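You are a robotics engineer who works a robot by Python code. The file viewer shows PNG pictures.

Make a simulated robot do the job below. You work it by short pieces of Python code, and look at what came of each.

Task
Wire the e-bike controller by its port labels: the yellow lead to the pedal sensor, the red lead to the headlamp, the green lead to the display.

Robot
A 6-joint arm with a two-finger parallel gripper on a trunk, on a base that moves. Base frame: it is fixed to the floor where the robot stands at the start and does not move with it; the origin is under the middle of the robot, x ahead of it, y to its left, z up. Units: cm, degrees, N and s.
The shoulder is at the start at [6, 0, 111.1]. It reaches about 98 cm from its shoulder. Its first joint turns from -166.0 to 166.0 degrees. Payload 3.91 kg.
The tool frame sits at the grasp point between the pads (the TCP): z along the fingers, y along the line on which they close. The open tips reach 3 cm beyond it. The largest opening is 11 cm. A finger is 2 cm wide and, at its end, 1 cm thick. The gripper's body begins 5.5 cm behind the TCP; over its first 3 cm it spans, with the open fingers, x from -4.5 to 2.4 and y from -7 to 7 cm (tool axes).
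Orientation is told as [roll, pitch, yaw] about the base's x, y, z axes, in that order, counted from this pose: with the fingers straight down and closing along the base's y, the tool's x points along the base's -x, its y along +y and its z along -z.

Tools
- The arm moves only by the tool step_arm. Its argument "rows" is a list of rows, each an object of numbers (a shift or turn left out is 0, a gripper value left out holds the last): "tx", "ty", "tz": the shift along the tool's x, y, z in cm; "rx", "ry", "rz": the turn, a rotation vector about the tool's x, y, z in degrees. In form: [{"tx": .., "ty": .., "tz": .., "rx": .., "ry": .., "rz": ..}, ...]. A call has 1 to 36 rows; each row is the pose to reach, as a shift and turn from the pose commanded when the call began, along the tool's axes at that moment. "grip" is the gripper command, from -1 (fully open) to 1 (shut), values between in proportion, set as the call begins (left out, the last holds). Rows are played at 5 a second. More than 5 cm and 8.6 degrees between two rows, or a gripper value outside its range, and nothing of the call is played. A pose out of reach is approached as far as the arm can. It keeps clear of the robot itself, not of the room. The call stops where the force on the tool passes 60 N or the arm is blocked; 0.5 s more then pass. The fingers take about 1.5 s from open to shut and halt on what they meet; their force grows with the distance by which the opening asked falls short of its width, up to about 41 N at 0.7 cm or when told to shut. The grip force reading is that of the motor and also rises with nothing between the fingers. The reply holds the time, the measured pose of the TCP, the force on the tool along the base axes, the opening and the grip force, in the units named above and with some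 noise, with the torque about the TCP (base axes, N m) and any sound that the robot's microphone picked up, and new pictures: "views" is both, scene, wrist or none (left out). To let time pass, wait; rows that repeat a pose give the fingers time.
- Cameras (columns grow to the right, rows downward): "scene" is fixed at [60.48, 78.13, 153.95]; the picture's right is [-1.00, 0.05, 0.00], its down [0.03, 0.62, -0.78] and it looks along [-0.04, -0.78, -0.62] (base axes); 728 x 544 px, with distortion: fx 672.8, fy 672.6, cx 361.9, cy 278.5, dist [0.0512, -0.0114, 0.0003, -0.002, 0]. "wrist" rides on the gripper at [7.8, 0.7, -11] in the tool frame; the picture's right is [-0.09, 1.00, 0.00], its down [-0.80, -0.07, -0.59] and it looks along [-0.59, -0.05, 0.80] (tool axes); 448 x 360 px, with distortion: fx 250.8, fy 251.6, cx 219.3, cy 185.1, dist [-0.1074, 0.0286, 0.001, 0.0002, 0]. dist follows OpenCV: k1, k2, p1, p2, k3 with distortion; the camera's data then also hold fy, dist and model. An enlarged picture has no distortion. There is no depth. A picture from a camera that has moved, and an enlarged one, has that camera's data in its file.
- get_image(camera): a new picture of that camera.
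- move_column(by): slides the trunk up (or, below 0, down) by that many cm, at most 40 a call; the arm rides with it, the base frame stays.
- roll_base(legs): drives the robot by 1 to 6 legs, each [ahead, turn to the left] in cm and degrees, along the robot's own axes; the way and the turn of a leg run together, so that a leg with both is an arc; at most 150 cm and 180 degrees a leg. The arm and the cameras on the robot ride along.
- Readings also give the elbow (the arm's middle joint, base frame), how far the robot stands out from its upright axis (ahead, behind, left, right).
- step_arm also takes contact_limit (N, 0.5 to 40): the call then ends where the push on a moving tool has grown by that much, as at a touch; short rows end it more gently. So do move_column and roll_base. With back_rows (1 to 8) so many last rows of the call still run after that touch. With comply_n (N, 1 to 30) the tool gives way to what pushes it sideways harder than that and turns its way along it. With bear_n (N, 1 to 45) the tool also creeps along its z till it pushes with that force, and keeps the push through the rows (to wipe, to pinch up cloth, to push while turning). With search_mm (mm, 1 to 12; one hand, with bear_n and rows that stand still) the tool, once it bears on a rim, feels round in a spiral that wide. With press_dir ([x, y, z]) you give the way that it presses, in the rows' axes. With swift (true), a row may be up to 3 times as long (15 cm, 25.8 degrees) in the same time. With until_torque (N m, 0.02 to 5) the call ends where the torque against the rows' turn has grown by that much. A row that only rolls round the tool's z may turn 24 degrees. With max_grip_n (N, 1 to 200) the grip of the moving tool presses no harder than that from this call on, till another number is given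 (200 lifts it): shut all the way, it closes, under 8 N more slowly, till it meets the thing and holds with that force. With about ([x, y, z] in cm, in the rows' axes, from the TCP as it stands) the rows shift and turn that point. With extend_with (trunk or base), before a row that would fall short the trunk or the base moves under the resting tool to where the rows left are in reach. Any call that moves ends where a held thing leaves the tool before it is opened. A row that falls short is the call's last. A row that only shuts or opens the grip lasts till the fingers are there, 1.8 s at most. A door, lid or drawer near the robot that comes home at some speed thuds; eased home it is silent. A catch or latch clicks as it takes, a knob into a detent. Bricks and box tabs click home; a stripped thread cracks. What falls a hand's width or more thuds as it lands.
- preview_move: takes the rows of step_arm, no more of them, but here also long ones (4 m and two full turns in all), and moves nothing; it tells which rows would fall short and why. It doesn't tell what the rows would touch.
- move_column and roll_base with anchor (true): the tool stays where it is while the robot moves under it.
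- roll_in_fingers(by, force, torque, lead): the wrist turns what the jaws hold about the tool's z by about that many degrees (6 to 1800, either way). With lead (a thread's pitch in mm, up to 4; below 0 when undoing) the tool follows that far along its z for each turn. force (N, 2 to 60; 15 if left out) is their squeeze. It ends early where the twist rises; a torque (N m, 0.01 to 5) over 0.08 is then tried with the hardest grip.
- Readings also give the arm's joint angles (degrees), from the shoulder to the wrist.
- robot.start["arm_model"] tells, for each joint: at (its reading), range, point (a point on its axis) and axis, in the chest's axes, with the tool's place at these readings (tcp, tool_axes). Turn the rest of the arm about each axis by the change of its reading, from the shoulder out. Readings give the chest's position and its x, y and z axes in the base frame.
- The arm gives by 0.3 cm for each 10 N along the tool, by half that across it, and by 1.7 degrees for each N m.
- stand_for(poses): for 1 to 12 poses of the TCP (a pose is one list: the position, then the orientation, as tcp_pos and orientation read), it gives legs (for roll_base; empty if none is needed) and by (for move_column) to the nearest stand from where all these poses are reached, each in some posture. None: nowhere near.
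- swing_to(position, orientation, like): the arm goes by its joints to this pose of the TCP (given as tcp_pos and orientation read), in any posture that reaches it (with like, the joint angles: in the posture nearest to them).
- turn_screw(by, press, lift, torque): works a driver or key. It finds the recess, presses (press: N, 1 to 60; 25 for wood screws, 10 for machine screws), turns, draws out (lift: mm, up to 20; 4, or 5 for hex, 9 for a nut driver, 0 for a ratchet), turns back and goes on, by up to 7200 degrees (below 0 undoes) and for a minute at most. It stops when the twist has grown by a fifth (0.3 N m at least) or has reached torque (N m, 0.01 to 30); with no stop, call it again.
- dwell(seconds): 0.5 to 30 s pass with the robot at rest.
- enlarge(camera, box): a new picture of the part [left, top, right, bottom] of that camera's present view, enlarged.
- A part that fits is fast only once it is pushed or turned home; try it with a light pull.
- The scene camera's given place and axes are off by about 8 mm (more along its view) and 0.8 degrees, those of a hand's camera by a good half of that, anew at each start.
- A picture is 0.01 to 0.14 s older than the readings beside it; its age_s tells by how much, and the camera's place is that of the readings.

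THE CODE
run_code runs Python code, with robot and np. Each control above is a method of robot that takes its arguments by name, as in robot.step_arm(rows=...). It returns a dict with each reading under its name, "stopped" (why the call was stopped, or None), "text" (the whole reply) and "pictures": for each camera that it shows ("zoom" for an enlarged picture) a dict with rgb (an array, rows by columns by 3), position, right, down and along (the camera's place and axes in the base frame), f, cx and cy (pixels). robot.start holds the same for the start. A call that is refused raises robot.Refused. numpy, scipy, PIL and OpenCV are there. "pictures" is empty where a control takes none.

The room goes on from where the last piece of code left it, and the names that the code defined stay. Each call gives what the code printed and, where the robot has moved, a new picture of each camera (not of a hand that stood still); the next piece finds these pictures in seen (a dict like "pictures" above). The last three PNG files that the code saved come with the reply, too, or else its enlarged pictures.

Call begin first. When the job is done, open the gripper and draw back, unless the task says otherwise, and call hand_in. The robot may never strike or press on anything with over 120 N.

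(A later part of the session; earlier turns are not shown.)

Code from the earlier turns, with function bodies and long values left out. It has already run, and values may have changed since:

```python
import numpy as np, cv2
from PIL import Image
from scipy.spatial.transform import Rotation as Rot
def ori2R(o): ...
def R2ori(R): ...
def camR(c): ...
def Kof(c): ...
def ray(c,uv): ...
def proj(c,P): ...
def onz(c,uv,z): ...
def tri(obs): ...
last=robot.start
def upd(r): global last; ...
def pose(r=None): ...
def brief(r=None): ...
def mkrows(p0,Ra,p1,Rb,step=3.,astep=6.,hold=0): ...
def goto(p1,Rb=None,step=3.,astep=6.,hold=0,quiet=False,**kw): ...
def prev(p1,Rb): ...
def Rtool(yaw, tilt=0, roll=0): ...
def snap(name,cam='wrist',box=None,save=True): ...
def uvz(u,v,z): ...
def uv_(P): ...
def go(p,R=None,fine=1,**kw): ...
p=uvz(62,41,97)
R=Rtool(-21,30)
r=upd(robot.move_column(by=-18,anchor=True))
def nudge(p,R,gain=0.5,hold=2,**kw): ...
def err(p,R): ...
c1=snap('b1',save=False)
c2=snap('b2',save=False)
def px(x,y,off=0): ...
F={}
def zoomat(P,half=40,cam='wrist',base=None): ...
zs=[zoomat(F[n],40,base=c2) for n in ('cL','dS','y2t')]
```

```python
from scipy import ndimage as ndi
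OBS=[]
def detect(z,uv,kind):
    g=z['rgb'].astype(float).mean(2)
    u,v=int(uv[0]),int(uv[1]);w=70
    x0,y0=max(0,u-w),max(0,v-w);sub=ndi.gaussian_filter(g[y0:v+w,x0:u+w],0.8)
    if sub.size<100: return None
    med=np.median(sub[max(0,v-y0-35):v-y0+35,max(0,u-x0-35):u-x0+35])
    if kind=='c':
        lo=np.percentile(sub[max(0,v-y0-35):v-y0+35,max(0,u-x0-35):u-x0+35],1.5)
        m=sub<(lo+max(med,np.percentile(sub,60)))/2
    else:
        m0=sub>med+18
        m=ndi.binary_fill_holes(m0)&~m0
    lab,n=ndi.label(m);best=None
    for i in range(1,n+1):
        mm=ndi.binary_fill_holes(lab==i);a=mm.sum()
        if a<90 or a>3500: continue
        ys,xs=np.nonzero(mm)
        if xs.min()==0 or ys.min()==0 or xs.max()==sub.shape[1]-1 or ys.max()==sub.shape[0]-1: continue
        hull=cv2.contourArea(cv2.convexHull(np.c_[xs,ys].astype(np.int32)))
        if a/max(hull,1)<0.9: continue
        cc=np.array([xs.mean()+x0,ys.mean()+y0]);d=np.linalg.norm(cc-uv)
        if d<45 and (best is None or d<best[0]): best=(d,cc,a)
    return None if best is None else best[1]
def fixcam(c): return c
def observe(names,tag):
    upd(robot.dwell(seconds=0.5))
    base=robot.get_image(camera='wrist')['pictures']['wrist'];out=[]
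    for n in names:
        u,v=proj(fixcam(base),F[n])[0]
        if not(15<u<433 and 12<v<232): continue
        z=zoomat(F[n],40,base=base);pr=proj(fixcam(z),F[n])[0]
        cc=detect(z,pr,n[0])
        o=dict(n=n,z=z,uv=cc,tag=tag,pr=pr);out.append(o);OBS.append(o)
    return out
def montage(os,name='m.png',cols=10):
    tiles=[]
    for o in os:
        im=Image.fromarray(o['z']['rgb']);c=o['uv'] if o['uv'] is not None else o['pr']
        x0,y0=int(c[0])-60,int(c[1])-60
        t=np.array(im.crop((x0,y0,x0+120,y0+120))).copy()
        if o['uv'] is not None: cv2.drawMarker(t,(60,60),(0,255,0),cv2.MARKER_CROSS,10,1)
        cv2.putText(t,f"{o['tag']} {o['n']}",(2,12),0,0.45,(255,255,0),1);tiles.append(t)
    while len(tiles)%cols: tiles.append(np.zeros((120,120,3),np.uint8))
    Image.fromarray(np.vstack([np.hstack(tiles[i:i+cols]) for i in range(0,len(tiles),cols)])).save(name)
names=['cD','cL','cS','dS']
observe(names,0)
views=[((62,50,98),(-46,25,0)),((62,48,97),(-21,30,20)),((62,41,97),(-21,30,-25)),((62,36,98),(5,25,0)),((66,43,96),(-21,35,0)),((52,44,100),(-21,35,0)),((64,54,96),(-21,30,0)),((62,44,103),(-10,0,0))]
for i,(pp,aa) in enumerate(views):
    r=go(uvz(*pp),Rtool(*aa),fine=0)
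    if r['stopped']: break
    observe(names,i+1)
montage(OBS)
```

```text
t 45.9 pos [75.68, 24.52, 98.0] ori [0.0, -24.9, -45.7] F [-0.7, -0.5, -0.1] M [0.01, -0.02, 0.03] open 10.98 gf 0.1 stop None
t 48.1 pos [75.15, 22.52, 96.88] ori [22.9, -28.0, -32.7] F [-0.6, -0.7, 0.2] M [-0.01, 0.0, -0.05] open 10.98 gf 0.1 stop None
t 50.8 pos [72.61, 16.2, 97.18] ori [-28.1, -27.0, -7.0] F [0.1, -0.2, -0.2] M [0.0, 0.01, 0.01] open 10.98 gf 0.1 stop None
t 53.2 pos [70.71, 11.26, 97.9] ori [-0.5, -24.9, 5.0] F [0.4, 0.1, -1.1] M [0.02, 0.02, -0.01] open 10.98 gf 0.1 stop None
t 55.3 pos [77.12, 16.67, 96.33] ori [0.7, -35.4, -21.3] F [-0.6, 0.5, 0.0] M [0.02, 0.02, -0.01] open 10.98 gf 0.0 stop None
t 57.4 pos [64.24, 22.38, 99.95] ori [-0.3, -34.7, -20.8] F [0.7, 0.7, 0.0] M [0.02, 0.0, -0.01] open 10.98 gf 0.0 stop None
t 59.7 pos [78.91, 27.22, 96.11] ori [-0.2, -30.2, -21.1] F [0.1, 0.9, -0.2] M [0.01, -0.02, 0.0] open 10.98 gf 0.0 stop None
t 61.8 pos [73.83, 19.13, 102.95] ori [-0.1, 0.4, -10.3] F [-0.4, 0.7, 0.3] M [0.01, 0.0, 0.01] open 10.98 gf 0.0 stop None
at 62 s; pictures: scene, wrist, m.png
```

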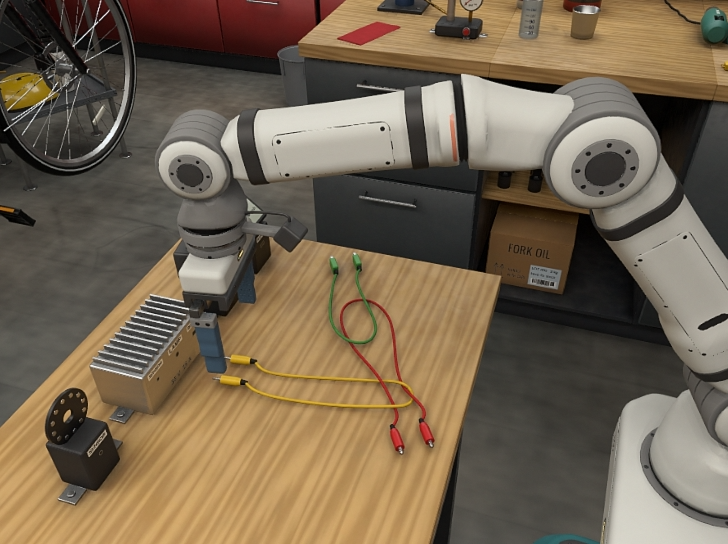

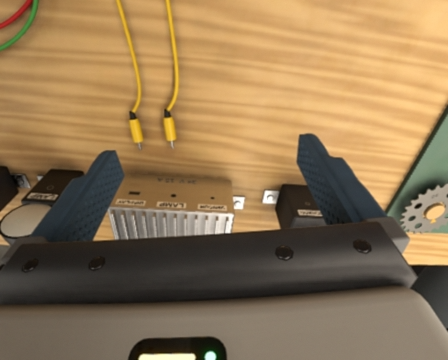

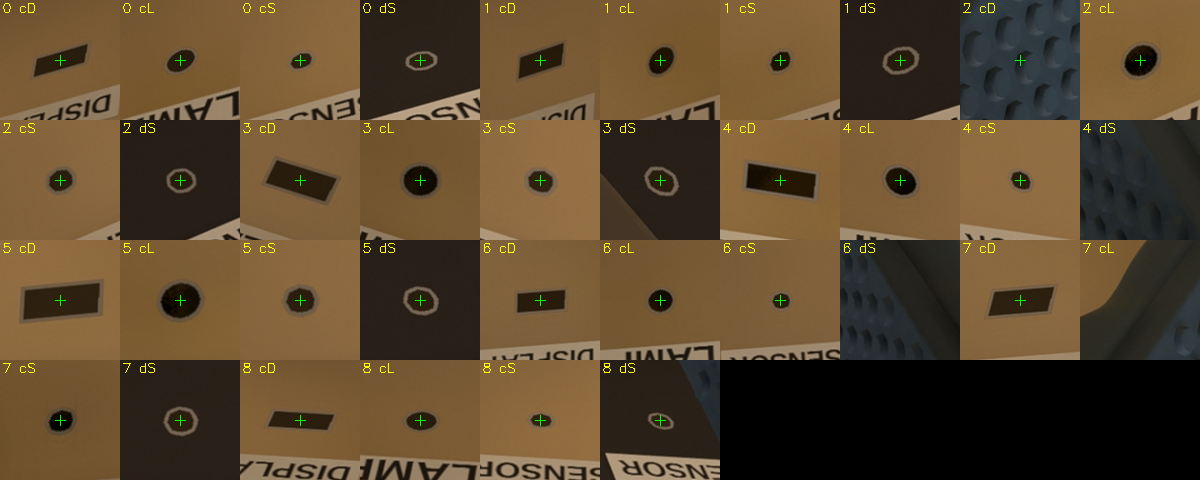

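```python
from scipy.optimize import least_squares
for o in OBS:
    if o['tag']==2 and o['n']=='cD': o['uv']=None
HE=np.zeros(6)
def applyHE(c,he):
    Rc=camR(c);R2=Rc@Rot.from_rotvec(he[3:],degrees=True).as_matrix()
    d=dict(c);d['position']=np.array(c['position'])+Rc@he[:3];d['right'],d['down'],d['along']=R2[:,0],R2[:,1],R2[:,2];return d
def fixcam(c): return applyHE(c,HE)
def bundle(verbose=True):
    global HE
    os=[o for o in OBS if o['uv'] is not None];ns=sorted({o['n'] for o in os});tags=sorted({o['tag'] for o in os})
    def res(x):
        he=x[:6];P=dict(zip(ns,x[6:6+3*len(ns)].reshape(-1,3)));D=dict(zip(tags,x[6+3*len(ns):].reshape(-1,6)));out=[]
        for o in os:
            c=applyHE(applyHE(o['z'],he),D[o['tag']]);out+=list((proj(c,P[o['n']])[0]-o['uv'])/0.7)
        for t in tags: out+=list(D[t][:3]/0.03)+list(D[t][3:]/0.08)
        return np.r_[out,he[:3]/0.4,he[3:]/0.5]
    s=least_squares(res,np.r_[HE,np.concatenate([F[n] for n in ns]),np.zeros(6*len(tags))])
    HE=s.x[:6];sd=np.sqrt(np.diag(np.linalg.inv(s.jac.T@s.jac)))
    print('HE',HE,'sd',sd[:6],'rms',np.sqrt(np.mean(s.fun[:2*len(os)]**2))*0.7)
    for i,n in enumerate(ns):
        F[n]=s.x[6+3*i:9+3*i];print(n,F[n],uv_(F[n]),sd[6+3*i:9+3*i])
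    if verbose: print(s.x[6+3*len(ns):].reshape(-1,6))
bundle()
go(uvz(60,20,100),Rtool(-21,25),fine=0)
c=snap('d1',save=False)
```

```text
HE [ 0.69 -0.15  0.35 -0.1   0.56  0.16] sd [0.08 0.09 0.1  0.13 0.11 0.18] rms 0.24946795638953675
cD [82.29  7.09 89.54] [74.28 36.11 89.54] [0.06 0.07 0.08]
cL [83.94 11.62 89.54] [74.2  40.93 89.54] [0.06 0.07 0.08]
cS [85.59 16.13 89.53] [74.13 45.73 89.53] [0.06 0.06 0.08]
dS [89.74 27.59 89.53] [73.89 57.92 89.53] [0.07 0.08 0.09]
[[ 0.03  0.01  0.02 -0.02  0.11  0.05]
 [-0.03 -0.01  0.    0.   -0.09 -0.03]
 [-0.03  0.    0.03 -0.02 -0.12  0.02]
 [-0.    0.01  0.02 -0.06 -0.02 -0.01]
 [-0.01  0.01 -0.01 -0.04 -0.01  0.04]
 [-0.    0.   -0.01  0.    0.01 -0.01]
 [ 0.02 -0.02  0.01  0.08  0.09 -0.02]
 [ 0.03  0.02 -0.03 -0.05  0.05 -0.01]
 [-0.   -0.03 -0.03  0.1  -0.   -0.02]]
t 64.7 pos [63.21, -3.03, 99.68] ori [0.2, -25.0, -20.9] F [-0.4, -0.7, 0.1] M [-0.01, 0.02, 0.02] open 10.98 gf 0.1 stop None
at 65 s; pictures: scene, wrist
```

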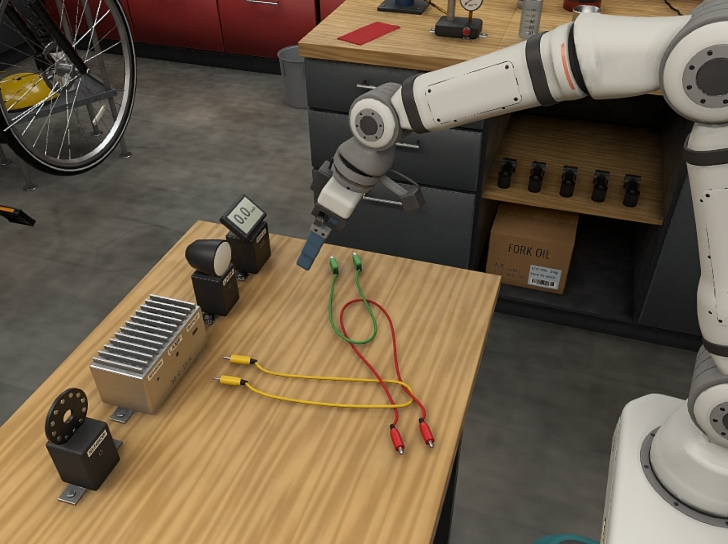

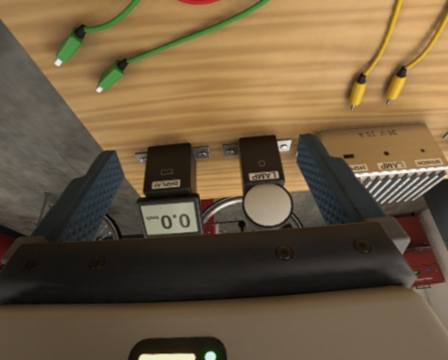

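```python
F['dD']=onz(fixcam(c),(167,172),89.53);F['dL']=onz(fixcam(c),(262,163),89.53);print(uv_(F['dD']),uv_(F['dL']))
n0=len(OBS)
names=['dD','dL','cD','cL','cS']
observe(names,9)
G=[]
base=robot.get_image(camera='wrist')['pictures']['wrist']
G.append(dict(robot.enlarge(camera='wrist',box=[40,15,140,95])['pictures']['zoom']))
views=[((62,27,97),(-45,25,0)),((63,26,96),(-21,30,0)),((62,20,98),(0,25,15)),((63,15,96),(-21,30,0)),((62,18,99),(-35,20,-15))]
for i,(pp,aa) in enumerate(views):
    r=go(uvz(*pp),Rtool(*aa),fine=0)
    if r['stopped']: break
    observe(names,i+10)
montage(OBS[n0:])
Image.fromarray(G[0]['rgb']).resize((896,716),Image.BICUBIC).save('g.png')
```

```text
[74.83 13.68 89.53] [74.48 25.45 89.53]
t 66.8 pos [67.47, 2.84, 96.99] ori [0.3, -25.2, -45.0] F [-0.2, -1.0, -1.2] M [-0.01, -0.01, 0.02] open 10.98 gf 0.1 stop None
t 68.8 pos [68.35, 1.68, 96.16] ori [0.1, -29.9, -21.0] F [1.3, -0.2, -0.6] M [0.0, -0.02, -0.01] open 10.98 gf 0.0 stop None
t 70.9 pos [64.86, -3.3, 97.95] ori [16.2, -23.8, -6.6] F [0.2, -0.3, 1.0] M [0.01, 0.02, -0.01] open 10.98 gf 0.1 stop None
t 72.9 pos [64.32, -8.9, 95.99] ori [0.2, -30.4, -21.4] F [0.4, 0.8, -0.5] M [0.01, 0.0, 0.02] open 10.98 gf 0.1 stop None
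t 74.7 pos [64.35, -5.45, 98.89] ori [-16.1, -19.1, -29.3] F [-0.2, 0.2, 0.3] M [0.01, -0.02, 0.0] open 10.98 gf 0.1 stop None
at 75 s; pictures: scene, wrist, m.png, g.png
```

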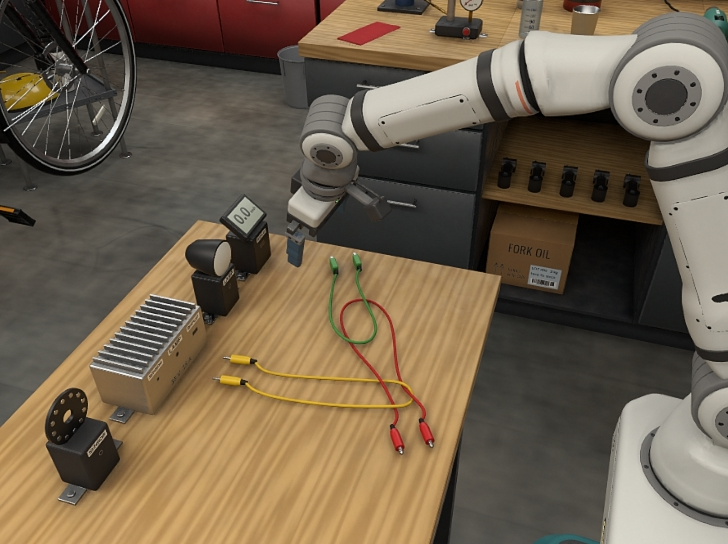

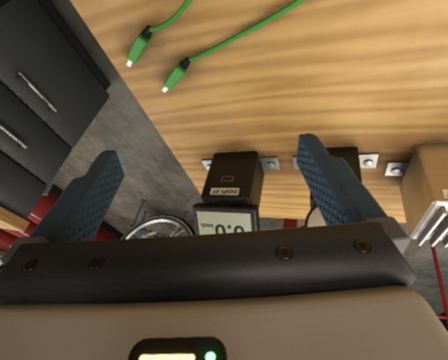

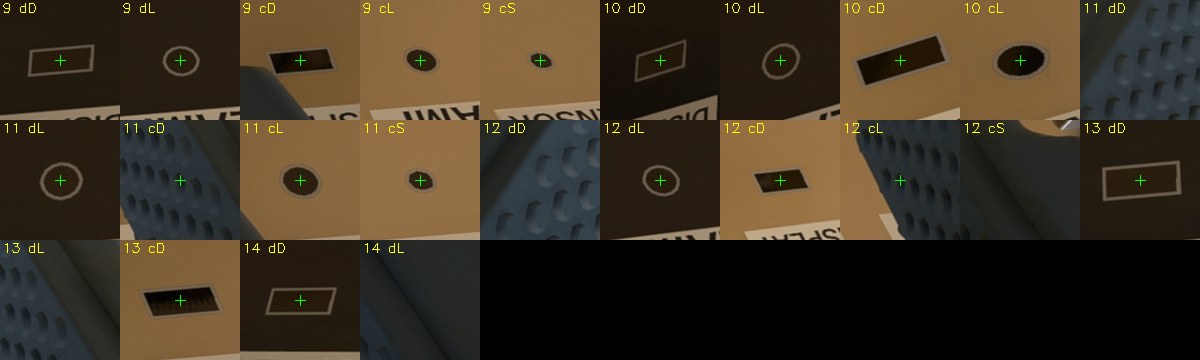

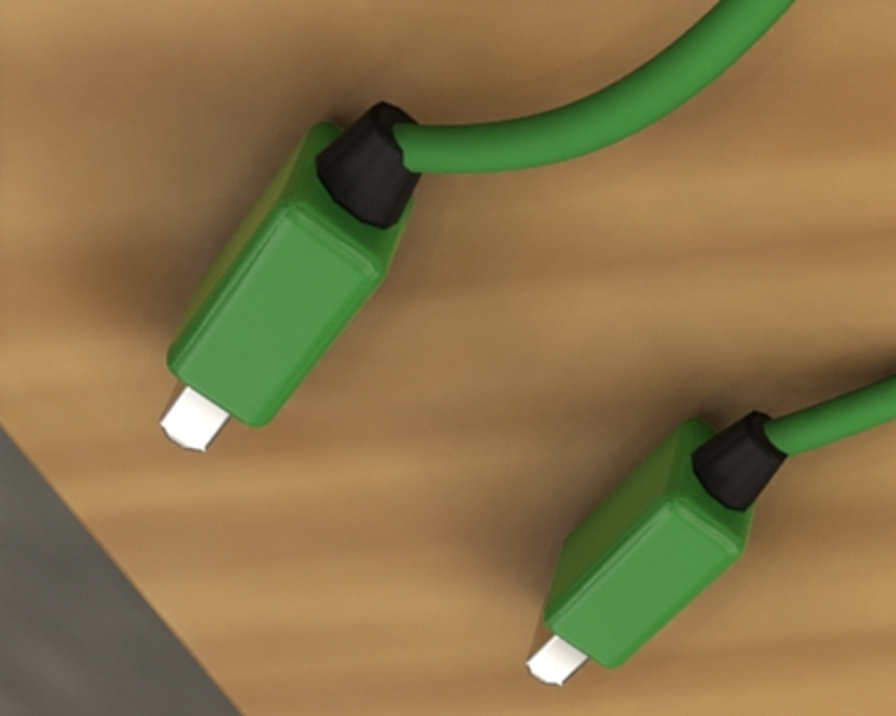

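```python
for o in OBS:
    if (o['tag'],o['n']) in [(11,'cD'),(12,'cL')]: o['uv']=None
bundle(False)
PP=np.array([F[n] for n in ['dD','dL','cD','cL','cS','dS']])
k=np.polyfit(PP[:,1],PP[:,0],1);print('yaw',-np.degrees(np.arctan(k[0])),PP[:,0]-np.polyval(k,PP[:,1]))
go(uvz(62,38,98),Rtool(-20,0),fine=0)
upd(robot.dwell(seconds=0.5))
base=snap('e1',save=False)
ya=zoomat(np.array([76,10.5,86]),50,base=base)
Image.fromarray(ya['rgb']).resize((896,716),Image.BICUBIC).save('ya.png')
```

```text
HE [ 0.71 -0.12  0.36 -0.07  0.59  0.18] sd [0.06 0.07 0.05 0.11 0.09 0.06] rms 0.2640362355803459
cD [82.28  7.15 89.58] [74.26 36.16 89.58] [0.05 0.05 0.06]
cL [83.93 11.66 89.58] [74.18 40.97 89.58] [0.05 0.05 0.06]
cS [85.58 16.17 89.57] [74.1  45.76 89.57] [0.05 0.06 0.06]
dD [ 74.47 -13.79  89.68] [74.47 13.81 89.68] [0.08 0.06 0.07]
dL [78.55 -2.89 89.62] [74.37 25.45 89.62] [0.06 0.05 0.06]
dS [89.72 27.61 89.58] [73.87 57.93 89.58] [0.06 0.05 0.07]
yaw -20.228251936491702 [-0.05  0.01  0.04  0.03  0.02 -0.06]
t 77.3 pos [71.46, 13.74, 98.1] ori [-0.1, -0.1, -20.1] F [-0.2, -1.2, 0.4] M [0.0, 0.0, 0.03] open 10.98 gf 0.0 stop None
at 78 s; pictures: scene, wrist, ya.png
```

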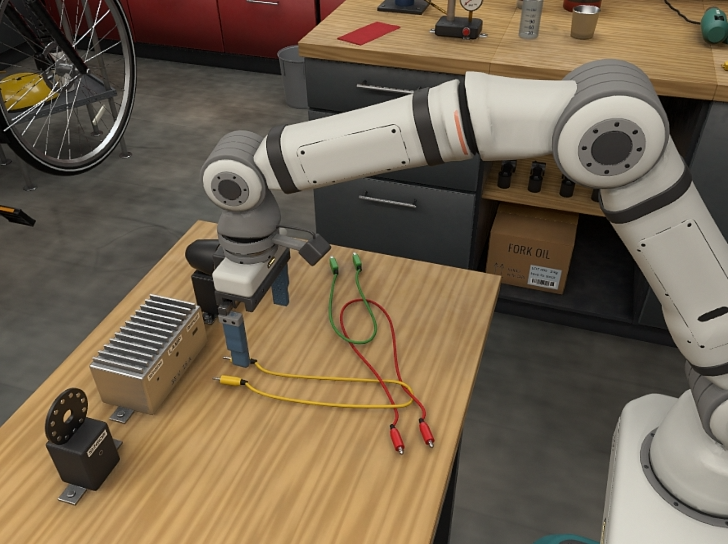

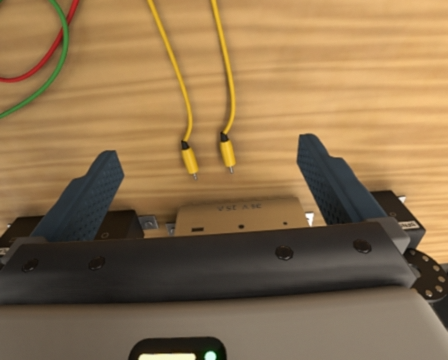

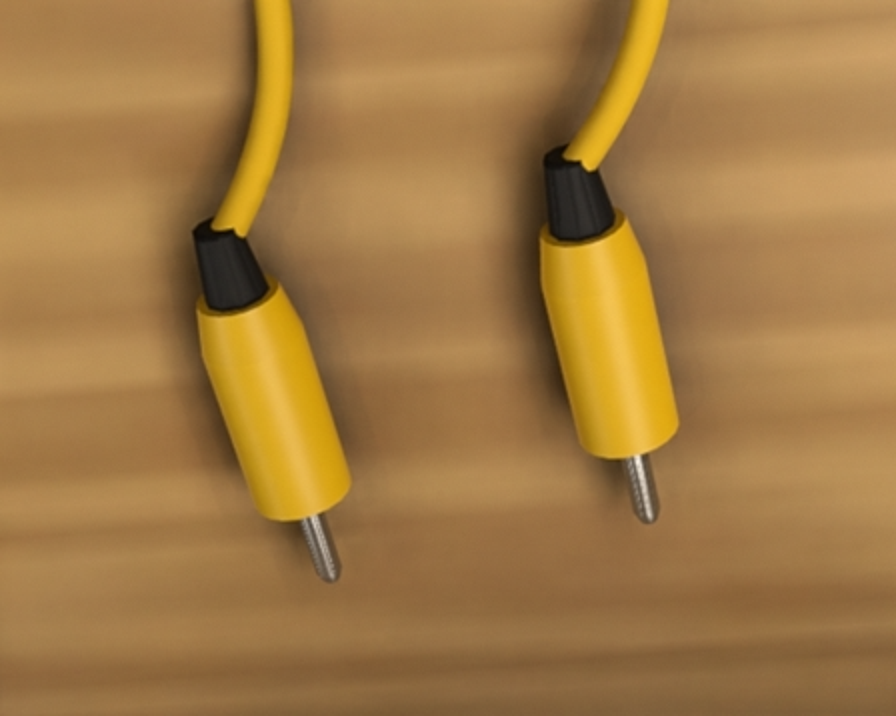

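```python
go(uvz(64,42,98),Rtool(-95,10),fine=0)
upd(robot.dwell(seconds=0.5))
base=snap('e2',save=False)
yb=zoomat(np.array([76.5,11.3,86]),55,base=fixcam(base))
Image.fromarray(yb['rgb']).resize((896,716),Image.BICUBIC).save('yb.png')
go(uvz(58,52,96),Rtool(-20,30),fine=0,grip=1)
upd(robot.step_arm(rows=[{}]*8,grip=1));brief()
fz=dict(robot.enlarge(camera='wrist',box=[160,110,280,206])['pictures']['zoom']);fz['tcp']=pose()
im=np.array(Image.fromarray(fz['rgb']).resize((896,716),Image.BICUBIC))
p0,Ra=pose()
for t in [(0,0,3),(1,0,3),(-1,0,3),(1,1,3),(1,-1,3),(1,0,0),(1,0,2)]:
    u,v=proj(fixcam(fz),p0+Ra@np.array(t,float))[0]*2+0.5
    cv2.drawMarker(im,(int(u),int(v)),(0,255,0),cv2.MARKER_CROSS,12,1);cv2.putText(im,str(t),(int(u)+5,int(v)-5),0,0.4,(255,255,0),1)
Image.fromarray(im).save('fz.png')
```

```text
t 81.1 pos [74.88, 16.16, 98.05] ori [0.0, -9.8, -94.8] F [-1.0, -0.5, 0.9] M [0.0, -0.01, 0.01] open 10.98 gf 0.0 stop None
t 84.6 pos [72.86, 27.79, 95.84] ori [-0.1, -30.1, -20.1] F [-0.9, 0.7, 0.6] M [-0.02, 0.01, 0.0] open 0.03 gf 28.6 stop None
t 86.3 pos [72.87, 27.75, 95.85] ori [0.0, -30.0, -20.2] F [0.5, -0.7, -0.1] M [0.05, -0.03, 0.02] open 0.03 gf 28.4 stop None
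at 86 s; pictures: scene, wrist, yb.png, fz.png
```

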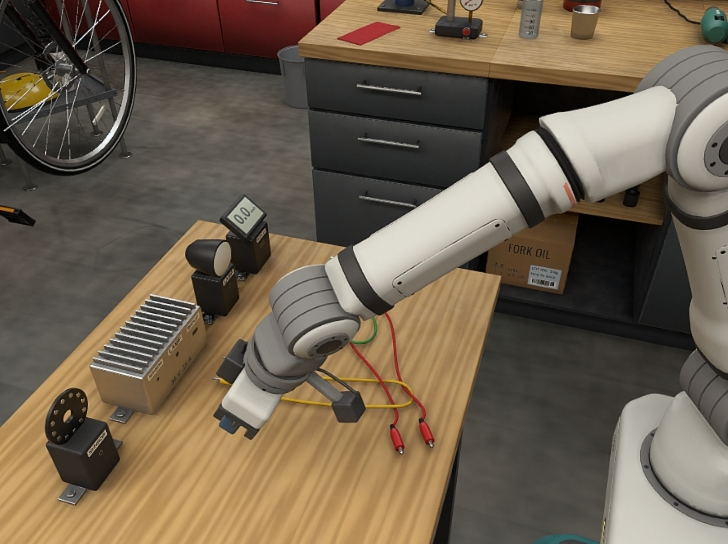

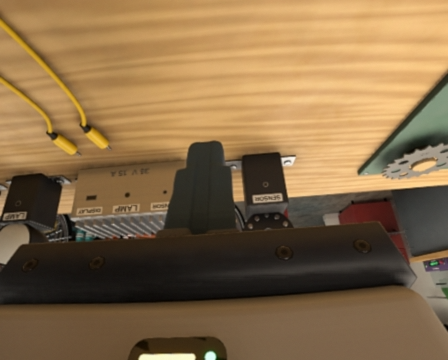

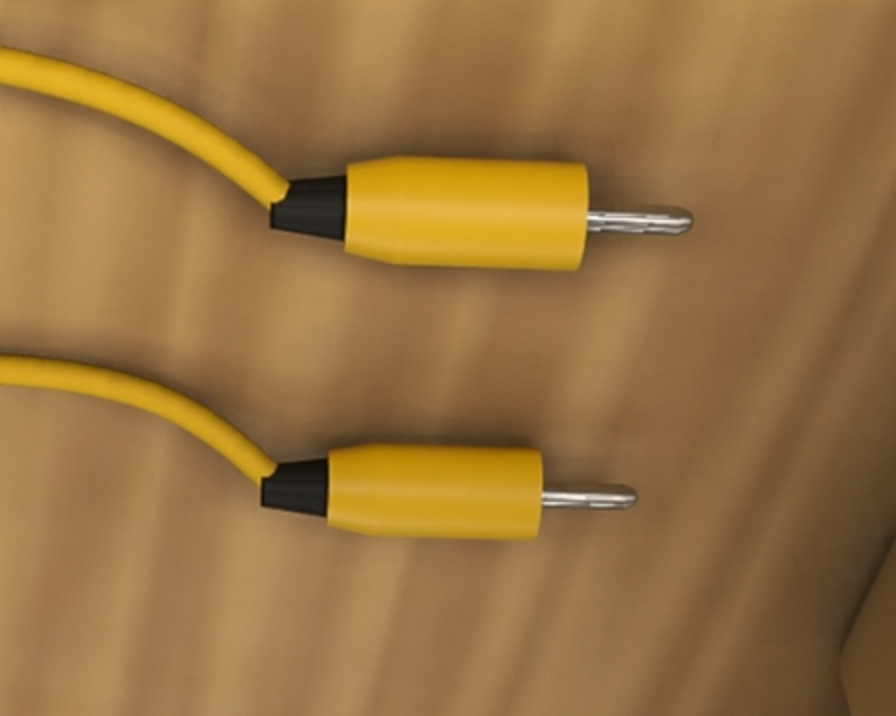

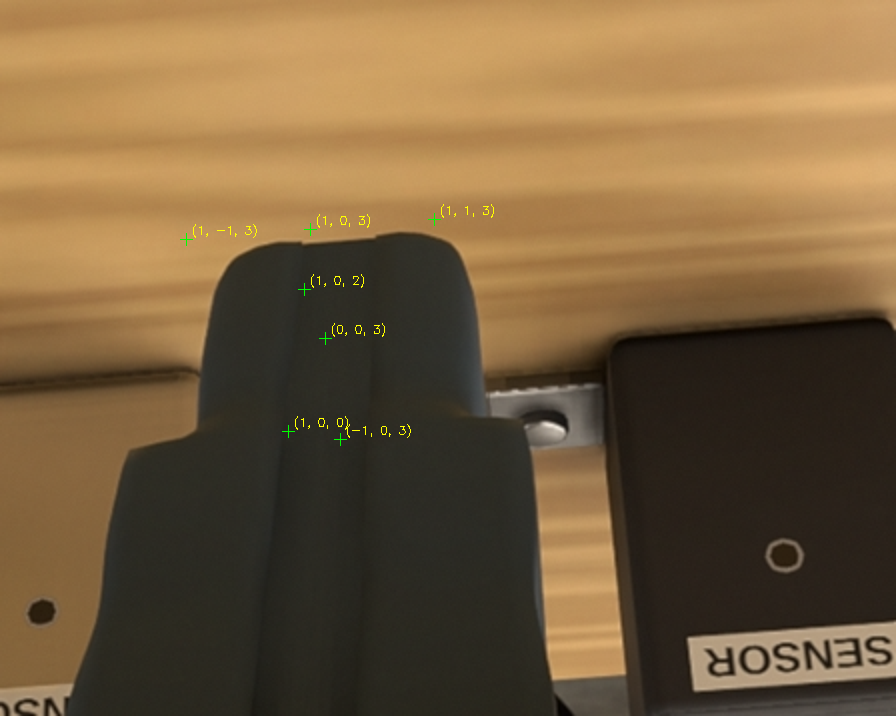

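```python
def totool(P,tcp): return tcp[1].T@(P-tcp[0])
A,B=fixcam(ya),fixcam(yb)
Y={}
for n,a,b in [('t1',(331,580),(637,497)),('b1',(220,234),(262,489)),('t2',(648,521),(693,220)),('b2',(571,159),(272,208))]:
    P,e=tri([(A,px(*a)),(B,px(*b))]);Y[n]=P;print(n,P,e)
for i in '12':
    d=Y['t'+i]-Y['b'+i];print(np.linalg.norm(d),np.degrees(np.arctan2(d[1],d[0])),d)
zz=Y['t2'][2]
for uv in [(693,220),(587,217),(346,207),(272,207)]: print(np.linalg.norm(onz(B,px(*uv),zz)-Y['t2']))
o,d=ray(B,px(500,213));D=np.linalg.norm(onz(B,px(500,213),zz)-o);print('dia',107/2/B['f']*((onz(B,px(500,213),zz)-o)@B['along']),'pin',23/2/B['f']*((onz(B,px(640,213),zz)-o)@B['along']))
go(uvz(58,52,90),Rtool(-20,30),fine=0)
p0,Ra=pose()
r=upd(robot.step_arm(rows=mkrows(p0,Ra,p0-[0,0,3.0],Ra,step=0.1),contact_limit=3));brief();print(r['text'])
```

```text
t1 [78.77  8.54 85.63] [0. 0.]
b1 [73.85  9.74 85.81] [0.01 0.01]
t2 [79.68 12.56 85.64] [0.01 0.01]
b2 [74.75 13.72 85.78] [0.03 0.03]
5.069439036022825 -13.76247686288006 [ 4.92 -1.21 -0.18]
5.0652262895854125 -13.213397359514708 [ 4.93 -1.16 -0.14]
0.010899810125714613
1.273815165170356
4.162083576614973
5.0393497298976415
dia 1.2760659087006827 pin 0.2748641303368912
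t 87.3 pos [72.68, 27.7, 90.13] ori [0.0, -30.1, -19.8] F [0.4, -0.6, 0.1] M [0.02, -0.01, -0.01] open 0.03 gf 28.4 stop None
t 92.5 pos [72.6, 27.6, 88.08] ori [0.0, -30.1, -19.8] F [0.6, -0.3, 0.7] M [-0.03, 0.0, 0.0] open 0.03 gf 28.6 stop stopped in row 24: the force on the tool changed by as much as was asked; the commanded pose now lies on the row's line, as far along as the tool got
t: 92.5
tcp_pos: [72.6, 27.6, 88.08]
orientation: [0.0, -30.1, -19.8]
wrist_force: [0.6, -0.3, 0.7]
moment: [-0.03, 0.0, 0.0]
opening: 0.03
gripper_force: 28.6
joint angles: [-31.2, 25.2, 0.0, 106.8, -33.8, 24.8, 55.9]
elbow: [33.27, 27.1, 127.98]
joints allow a turn about the tool's z of: [110.0, -230.0]
trunk travel left (down, up): [-35.7, 25.3]
robot x, y, heading: [7.62, 26.13, -23.3]
stands out: [61.8, 26.0, 32.3, 26.3]
chest position: [7.53, 26.44, 93.19]
chest axes: [[0.9192, -0.3937, -0.0001], [0.3937, 0.9192, 0.0], [0.0001, 0.0, 1.0]]
stopped in row 24: the force on the tool changed by as much as was asked; the commanded pose now lies on the row's line, as far along as the tool got
at 93 s; pictures: scene, wrist
```

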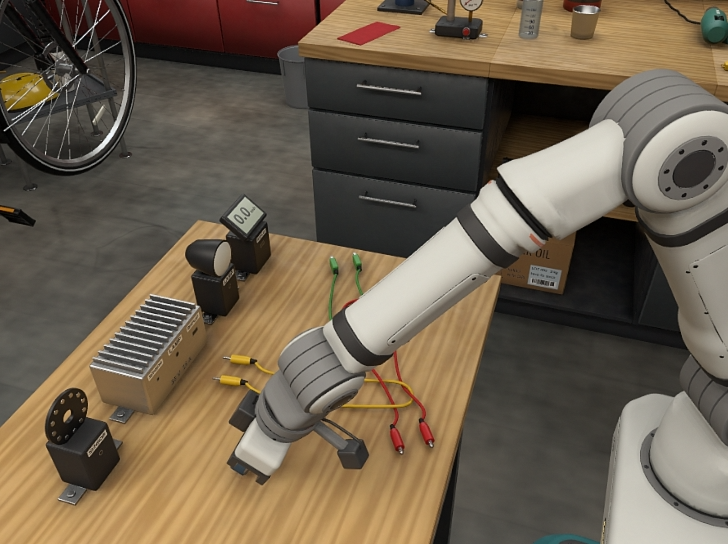

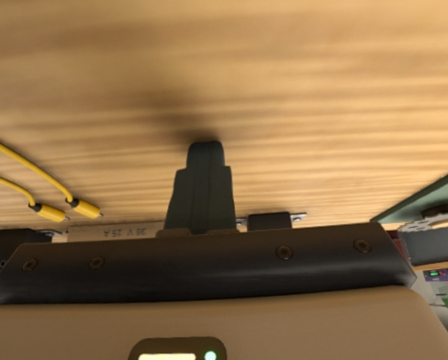

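```python
YAW=-20.2
U=np.array([np.cos(np.radians(YAW)),np.sin(np.radians(YAW)),0]);V=np.array([-U[1],U[0],0])
cmd=pose()
KEYS=['tx','ty','tz','rx','ry','rz']
def mv(p1,Rb=None,step=2.5,astep=6.,hold=1,blend=0.3,quiet=False,**kw):
    # move relative to tracked commanded pose
    global cmd
    p1=np.array(p1,float);Rb=cmd[1] if Rb is None else Rb
    while True:
        p0,Ra=cmd
        rows=mkrows(p0,Ra,p1,Rb,step,astep,hold);part=rows[:36]
        r=upd(robot.step_arm(rows=part,**kw))
        if r['stopped']:
            cmd=pose();break
        w=np.array([part[-1][k] for k in KEYS])
        cmd=(p0+Ra@w[:3],Ra@Rot.from_rotvec(w[3:],degrees=True).as_matrix())
        if len(rows)<=36: break
    if blend and not r['stopped']:
        pm,Rm=pose()
        cmd=(cmd[0]+blend*(pm-cmd[0]),Rot.from_rotvec(blend*Rot.from_matrix(Rm@cmd[1].T).as_rotvec()).as_matrix()@cmd[1])
    if not quiet or r['stopped']: brief(r)
    return r
def gw(w): return float(1-2*w/11)
def grip(g,n=6,**kw):
    r=upd(robot.step_arm(rows=[{}]*n,grip=g,**kw));brief();return r
YOFF=0.2
def grasp_pose(tip,yaw,back,tilt=20,zc=85.08):
    # lowest (rear) finger corner sits 'back' cm behind the plug's tip
    R=Rtool(yaw,tilt);d=np.array([np.cos(np.radians(yaw)),np.sin(np.radians(yaw)),0])
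    corner=np.array([tip[0],tip[1],zc])-d*back
    return corner-R@np.array([1,YOFF,3.]),R
def wz(box=(150,110,270,206),name=None,marks=(),tmarks=()):
    z=dict(robot.enlarge(camera='wrist',box=list(box))['pictures']['zoom']);z['tcp']=pose();z=fixcam(z)
    im=np.array(Image.fromarray(z['rgb']).resize((z['rgb'].shape[1]*2,z['rgb'].shape[0]*2),Image.BICUBIC))
    p0,Ra=z['tcp']
    for P,col in [(m,(0,255,0)) for m in marks]+[(p0+Ra@np.array(t,float),(0,255,255)) for t in tmarks]:
        u,v=proj(z,P)[0]*2+0.5
        cv2.drawMarker(im,(int(round(u)),int(round(v))),col,cv2.MARKER_CROSS,12,1)
    if name: Image.fromarray(im).save(name+'.png')
    return z
mv(cmd[0]+[0,0,5],grip=gw(3.2))
gp,gR=grasp_pose(Y['t2'],-13.2,1.27+2.35);print(gp)
mv(gp+[0,0,4],gR)
mv(gp+[0,0,1.6],gR,step=1,hold=3)
z=wz((140,90,280,202),'h',marks=[Y['t2'],Y['b2'],Y['t1']],tmarks=[(1,YOFF+1.6,3),(1,YOFF-1.6,3),(-1,YOFF+1.6,3),(-1,YOFF-1.6,3)])
```

```text
t 93.5 pos [72.53, 27.69, 93.12] ori [0.0, -30.1, -19.8] F [0.4, -0.2, -0.5] M [0.0, 0.0, 0.02] open 3.22 gf 0.0 stop None
[76.02 13.21 88.24]
t 95.4 pos [76.0, 13.38, 92.47] ori [0.0, -19.8, -13.5] F [-0.3, 0.1, -0.2] M [0.0, 0.0, 0.03] open 3.22 gf 0.0 stop None
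t 96.6 pos [75.96, 13.19, 89.77] ori [-0.1, -19.8, -13.5] F [-0.2, 0.0, -0.5] M [0.01, -0.02, 0.01] open 3.22 gf 0.1 stop None
at 97 s; pictures: scene, wrist, h.png
```

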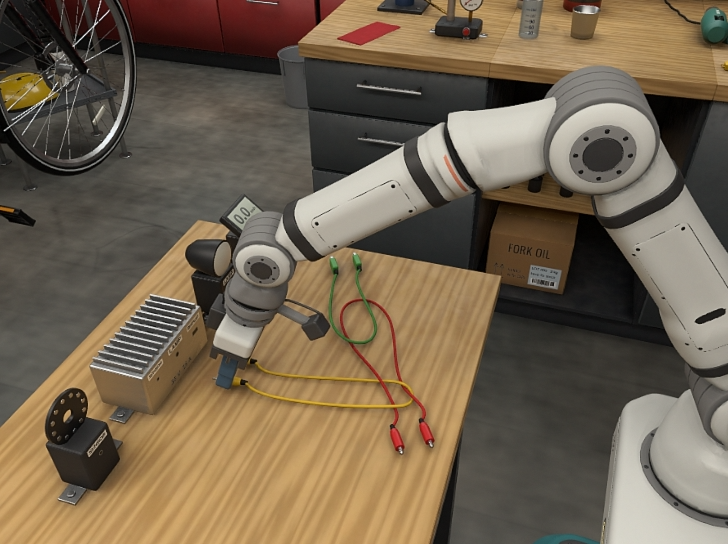

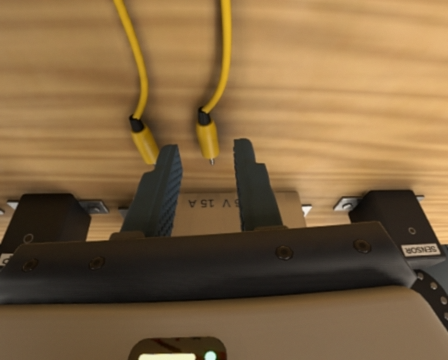

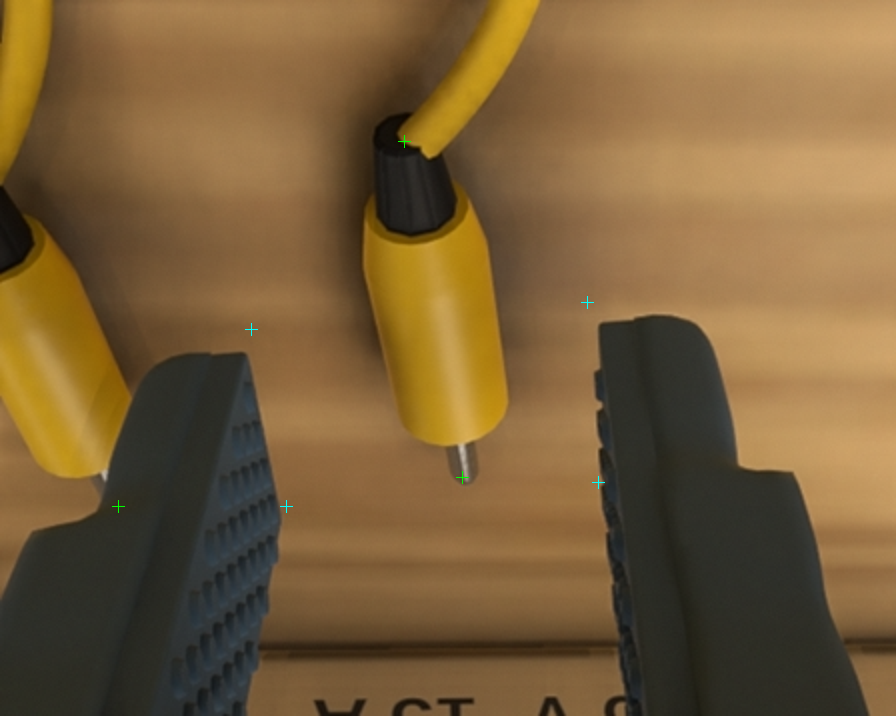

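```python
YOFF=0.23
gp,gR=grasp_pose(Y['t2'],-13.2,1.27+2.35)
mv(gp,gR,step=0.3,hold=2,contact_limit=5)
grip(1,8)
tcp_g=pose()
tipT=totool(Y['t2'],tcp_g);bootT=totool(Y['b2'],tcp_g);print(tipT,bootT)
z=wz((150,110,270,206),'h1',tmarks=[tipT,bootT])
mv(cmd[0]+[0,0,4]-U*1.5,step=1,hold=2)
z=wz((150,110,270,206),'h2',tmarks=[tipT,bootT])
```

```text
t 98.4 pos [76.19, 13.21, 88.23] ori [-0.2, -19.9, -13.0] F [0.6, 0.3, 0.2] M [-0.01, -0.01, 0.0] open 3.22 gf 0.1 stop None
t 100.6 pos [76.05, 13.16, 88.17] ori [-0.2, -19.9, -13.0] F [0.2, -0.3, 0.2] M [0.0, -0.01, -0.01] open 1.13 gf 41.2 stop None
[-2.59  0.25  3.62] [2.12 0.26 1.77]
t 102.1 pos [74.65, 13.65, 92.18] ori [-0.2, -19.9, -13.0] F [0.1, 0.9, -0.6] M [-0.01, 0.02, 0.0] open 1.13 gf 40.9 stop None
at 102 s; pictures: scene, wrist, h1.png, h2.png
```

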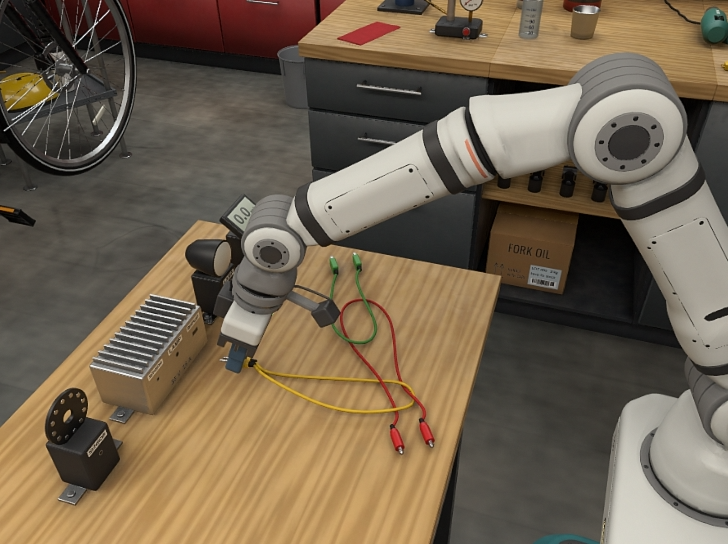

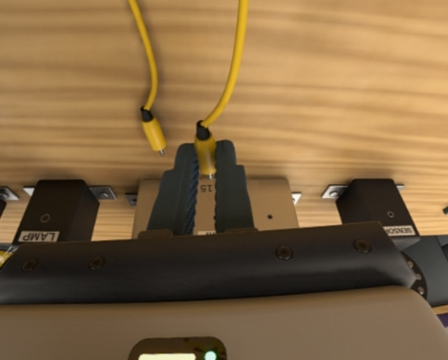

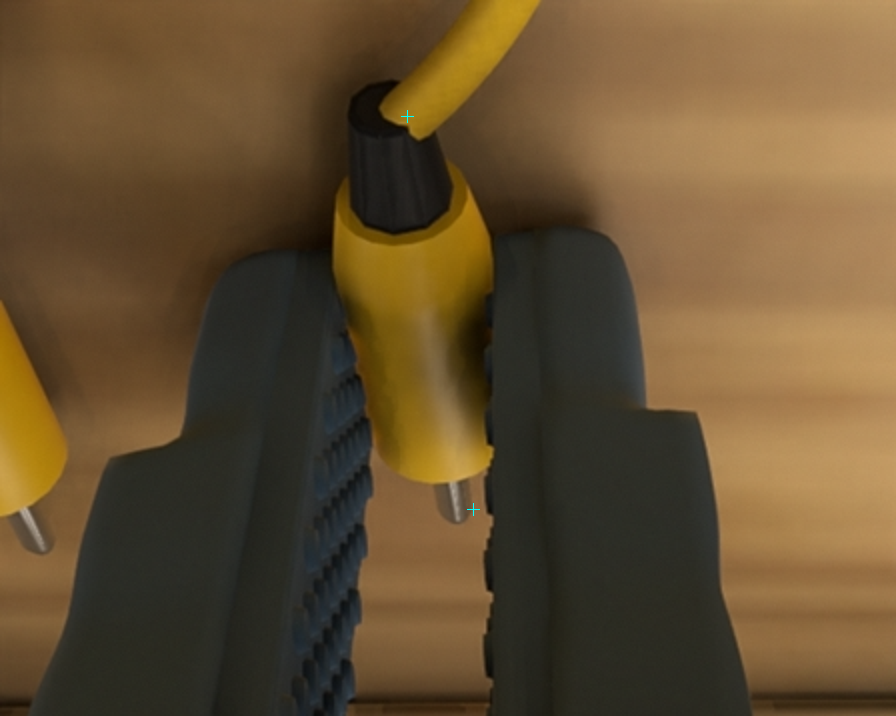

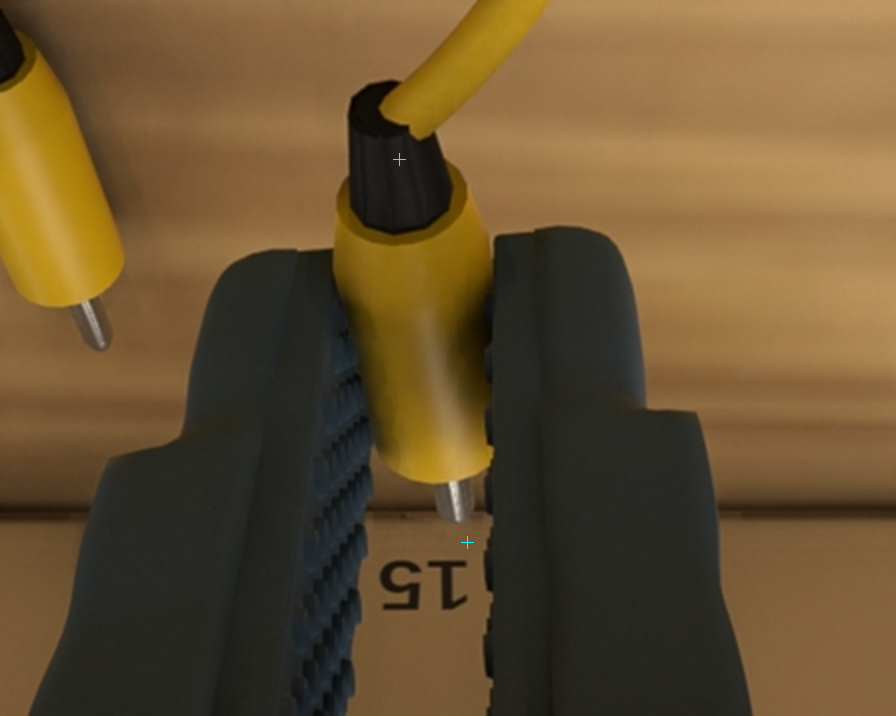

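```python
def camintool(c,tcp): return tcp[1].T@(np.array(c['position'])-tcp[0]), tcp[1].T@camR(c)
for i in range(5):
    r=upd(robot.dwell(seconds=0.5));c=robot.get_image(camera='wrist')['pictures']['wrist']
    print(r['tcp_pos'],r['orientation'],camintool(c,pose())[0],c['age_s'])
L=[camintool(o['z'],o['z']['tcp']) for o in OBS]
CP=np.median([l[0] for l in L],0);CR=Rot.from_matrix([l[1] for l in L]).mean().as_matrix()
print(CP,np.std([l[0] for l in L],0),np.abs([l[0]-CP for l in L]).max(0));print(np.round(CR.T,4).tolist())
```

```text
[74.65, 13.65, 92.18] [-0.2, -19.9, -13.0] [  7.67   0.72 -10.83] 0.03
[74.65, 13.65, 92.18] [-0.2, -19.9, -13.0] [  7.67   0.72 -10.83] 0.039
[74.65, 13.65, 92.18] [-0.2, -19.9, -13.0] [  7.67   0.72 -10.83] 0.016
[74.65, 13.65, 92.18] [-0.2, -19.9, -13.0] [  7.67   0.72 -10.83] 0.025
[74.65, 13.65, 92.18] [-0.2, -19.9, -13.0] [  7.67   0.72 -10.83] 0.035
[  7.75   0.78 -10.94] [0.09 0.05 0.09] [0.23 0.11 0.19]
[[-0.088, 0.9961, -0.0002], [-0.8009, -0.0709, -0.5946], [-0.5924, -0.0522, 0.804]]
at 105 s; pictures: scene, wrist
```

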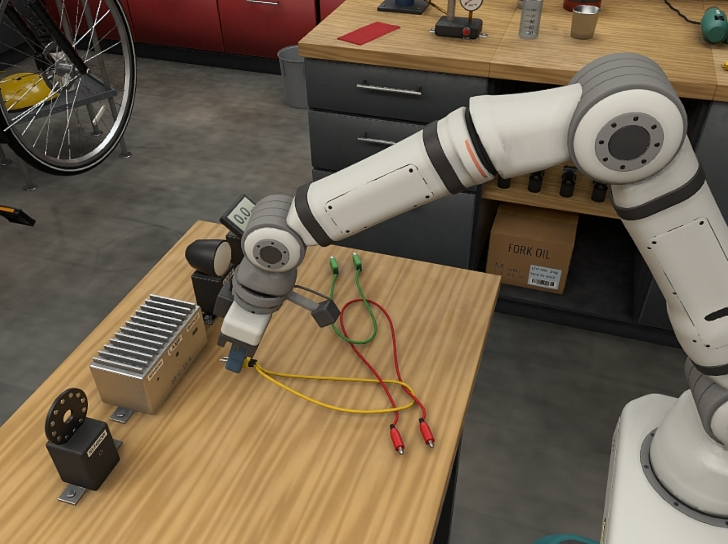

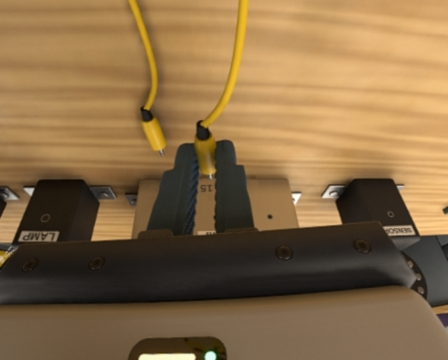

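```python
print(np.std([Rot.from_matrix(l[1]@CR.T).as_rotvec(degrees=True) for l in L],0))
CP=np.mean([l[0] for l in L],0);print(CP)
def fromtcp(z):
    p,R=z['tcp'];d=dict(z);d['position']=p+R@CP;M=R@CR;d['right'],d['down'],d['along']=M[:,0],M[:,1],M[:,2];return d
os_=[o for o in OBS if o['uv'] is not None];ns=sorted({o['n'] for o in os_})
for nm,f in [('cam',lambda z:z),('tcp',fromtcp)]:
    zs=[f(o['z']) for o in os_]
    def res(x):
        P=dict(zip(ns,x[6:].reshape(-1,3)));return np.concatenate([proj(applyHE(z,x[:6]),P[o['n']])[0]-o['uv'] for z,o in zip(zs,os_)])
    s=least_squares(res,np.r_[HE,np.concatenate([F[n] for n in ns])]);print(nm,np.sqrt(np.mean(s.fun**2)),s.x[:6]);print(s.x[6:].reshape(-1,3))
```

```text
[0.1  0.08 0.07]
[  7.75   0.79 -10.93]
cam 2.2418167651783816 [0.65 0.05 0.38 0.23 0.64 0.18]
[[ 82.26   7.13  89.59]
 [ 83.96  11.62  89.58]
 [ 85.59  16.13  89.59]
 [ 74.4  -13.76  89.75]
 [ 78.44  -2.9   89.68]
 [ 89.76  27.59  89.59]]
tcp 2.516768606604243 [ 0.49 -0.32  0.2  -0.25  0.63  0.15]
[[ 82.09   7.01  89.48]
 [ 83.79  11.53  89.46]
 [ 85.39  16.07  89.5 ]
 [ 74.29 -14.02  89.59]
 [ 78.26  -3.01  89.56]
 [ 89.48  27.56  89.54]]
at 105 s; pictures: none, as the robot has not moved
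```

```python
HE_T=s.x[:6].copy();F_T=dict(zip(ns,s.x[6:].reshape(-1,3)))
seen_=set()
for o in os_:
    if o['tag'] in seen_: continue
    seen_.add(o['tag']);z=o['z'];t=fromtcp(z)
    oo=[q for q in os_ if q['tag']==o['tag']]
    print(o['tag'],np.array(z['position'])-t['position'],Rot.from_matrix(camR(z)@camR(t).T).as_rotvec(degrees=True),'cam',np.mean([proj(fixcam(q['z']),F[q['n']])[0]-q['uv'] for q in oo],0),'tcp',np.mean([proj(applyHE(fromtcp(q['z']),HE_T),F_T[q['n']])[0]-q['uv'] for q in oo],0))
n0=len(OBS)
for q in observe(['cS','dS','dL'],20):
    z=q['z'];t=fromtcp(z)
    print(q['n'],np.array(z['position'])-t['position'],proj(fixcam(z),F[q['n']])[0]-q['uv'],proj(applyHE(t,HE_T),F_T[q['n']])[0]-q['uv'])
montage(OBS[n0:],cols=3)
```

```text
0 [-0.1   0.03  0.08] [ 0.02  0.2  -0.08] cam [4.22 0.08] tcp [-1.09 -3.59]
1 [ 0.09  0.04 -0.04] [-0.02 -0.04 -0.05] cam [-4.33 -0.67] tcp [-1.43  1.2 ]
2 [-0.02  0.09 -0.05] [-0.03 -0.02  0.03] cam [-4.44  0.28] tcp [ 0.36 -0.98]
3 [-0.07 -0.06 -0.03] [ 0.01 -0.04  0.04] cam [-1.12  2.58] tcp [-1.34 -1.87]
4 [ 0.17 -0.   -0.05] [-0.07  0.04  0.05] cam [0.21 1.57] tcp [3.86 0.25]
5 [-0.01 -0.03  0.03] [-0.09  0.18 -0.08] cam [ 0.32 -0.4 ] tcp [-3.71  0.7 ]
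6 [ 0.06 -0.02  0.08] [ 0.05  0.02 -0.26] cam [ 2.89 -2.25] tcp [-2.39 -0.39]
7 [ 0.06  0.   -0.11] [-0.06  0.07 -0.05] cam [1.82 2.04] tcp [ 4.29 -1.77]
8 [ 0.2  -0.13  0.09] [ 0.08 -0.07  0.05] cam [-0.29 -3.94] tcp [1.67 4.41]
9 [-0.01 -0.02  0.03] [-0.02 -0.01  0.04] cam [ 0.53 -2.13] tcp [-1.86 -0.97]
10 [-0.11  0.19  0.07] [ 0.02  0.   -0.03] cam [3.43 2.68] tcp [2.96 2.59]
11 [ 0.   -0.01 -0.04] [ 0.03 -0.05  0.09] cam [-0.21 -1.82] tcp [-0.49 -1.97]
12 [-0.05  0.   -0.01] [ 0.02 -0.13 -0.02] cam [-0.53  4.16] tcp [1.22 4.63]
13 [ 0.07  0.07 -0.18] [ 0.15 -0.11  0.12] cam [-2.96  1.76] tcp [ 0.68 -2.69]
14 [-0.05 -0.    0.2 ] [ 0.15 -0.1   0.15] cam [ 0.54 -3.84] tcp [-0.73  2.28]
cS [ 0.09 -0.09 -0.06] [4.82 5.53] [3.95 0.49]
dS [ 0.09 -0.09 -0.06] [7.39 4.36] [6.38 0.73]
dL [ 0.09 -0.09 -0.06] [-5.64  6.24] [-0.49 -1.52]
at 105 s; pictures: scene, wrist, m.png
```

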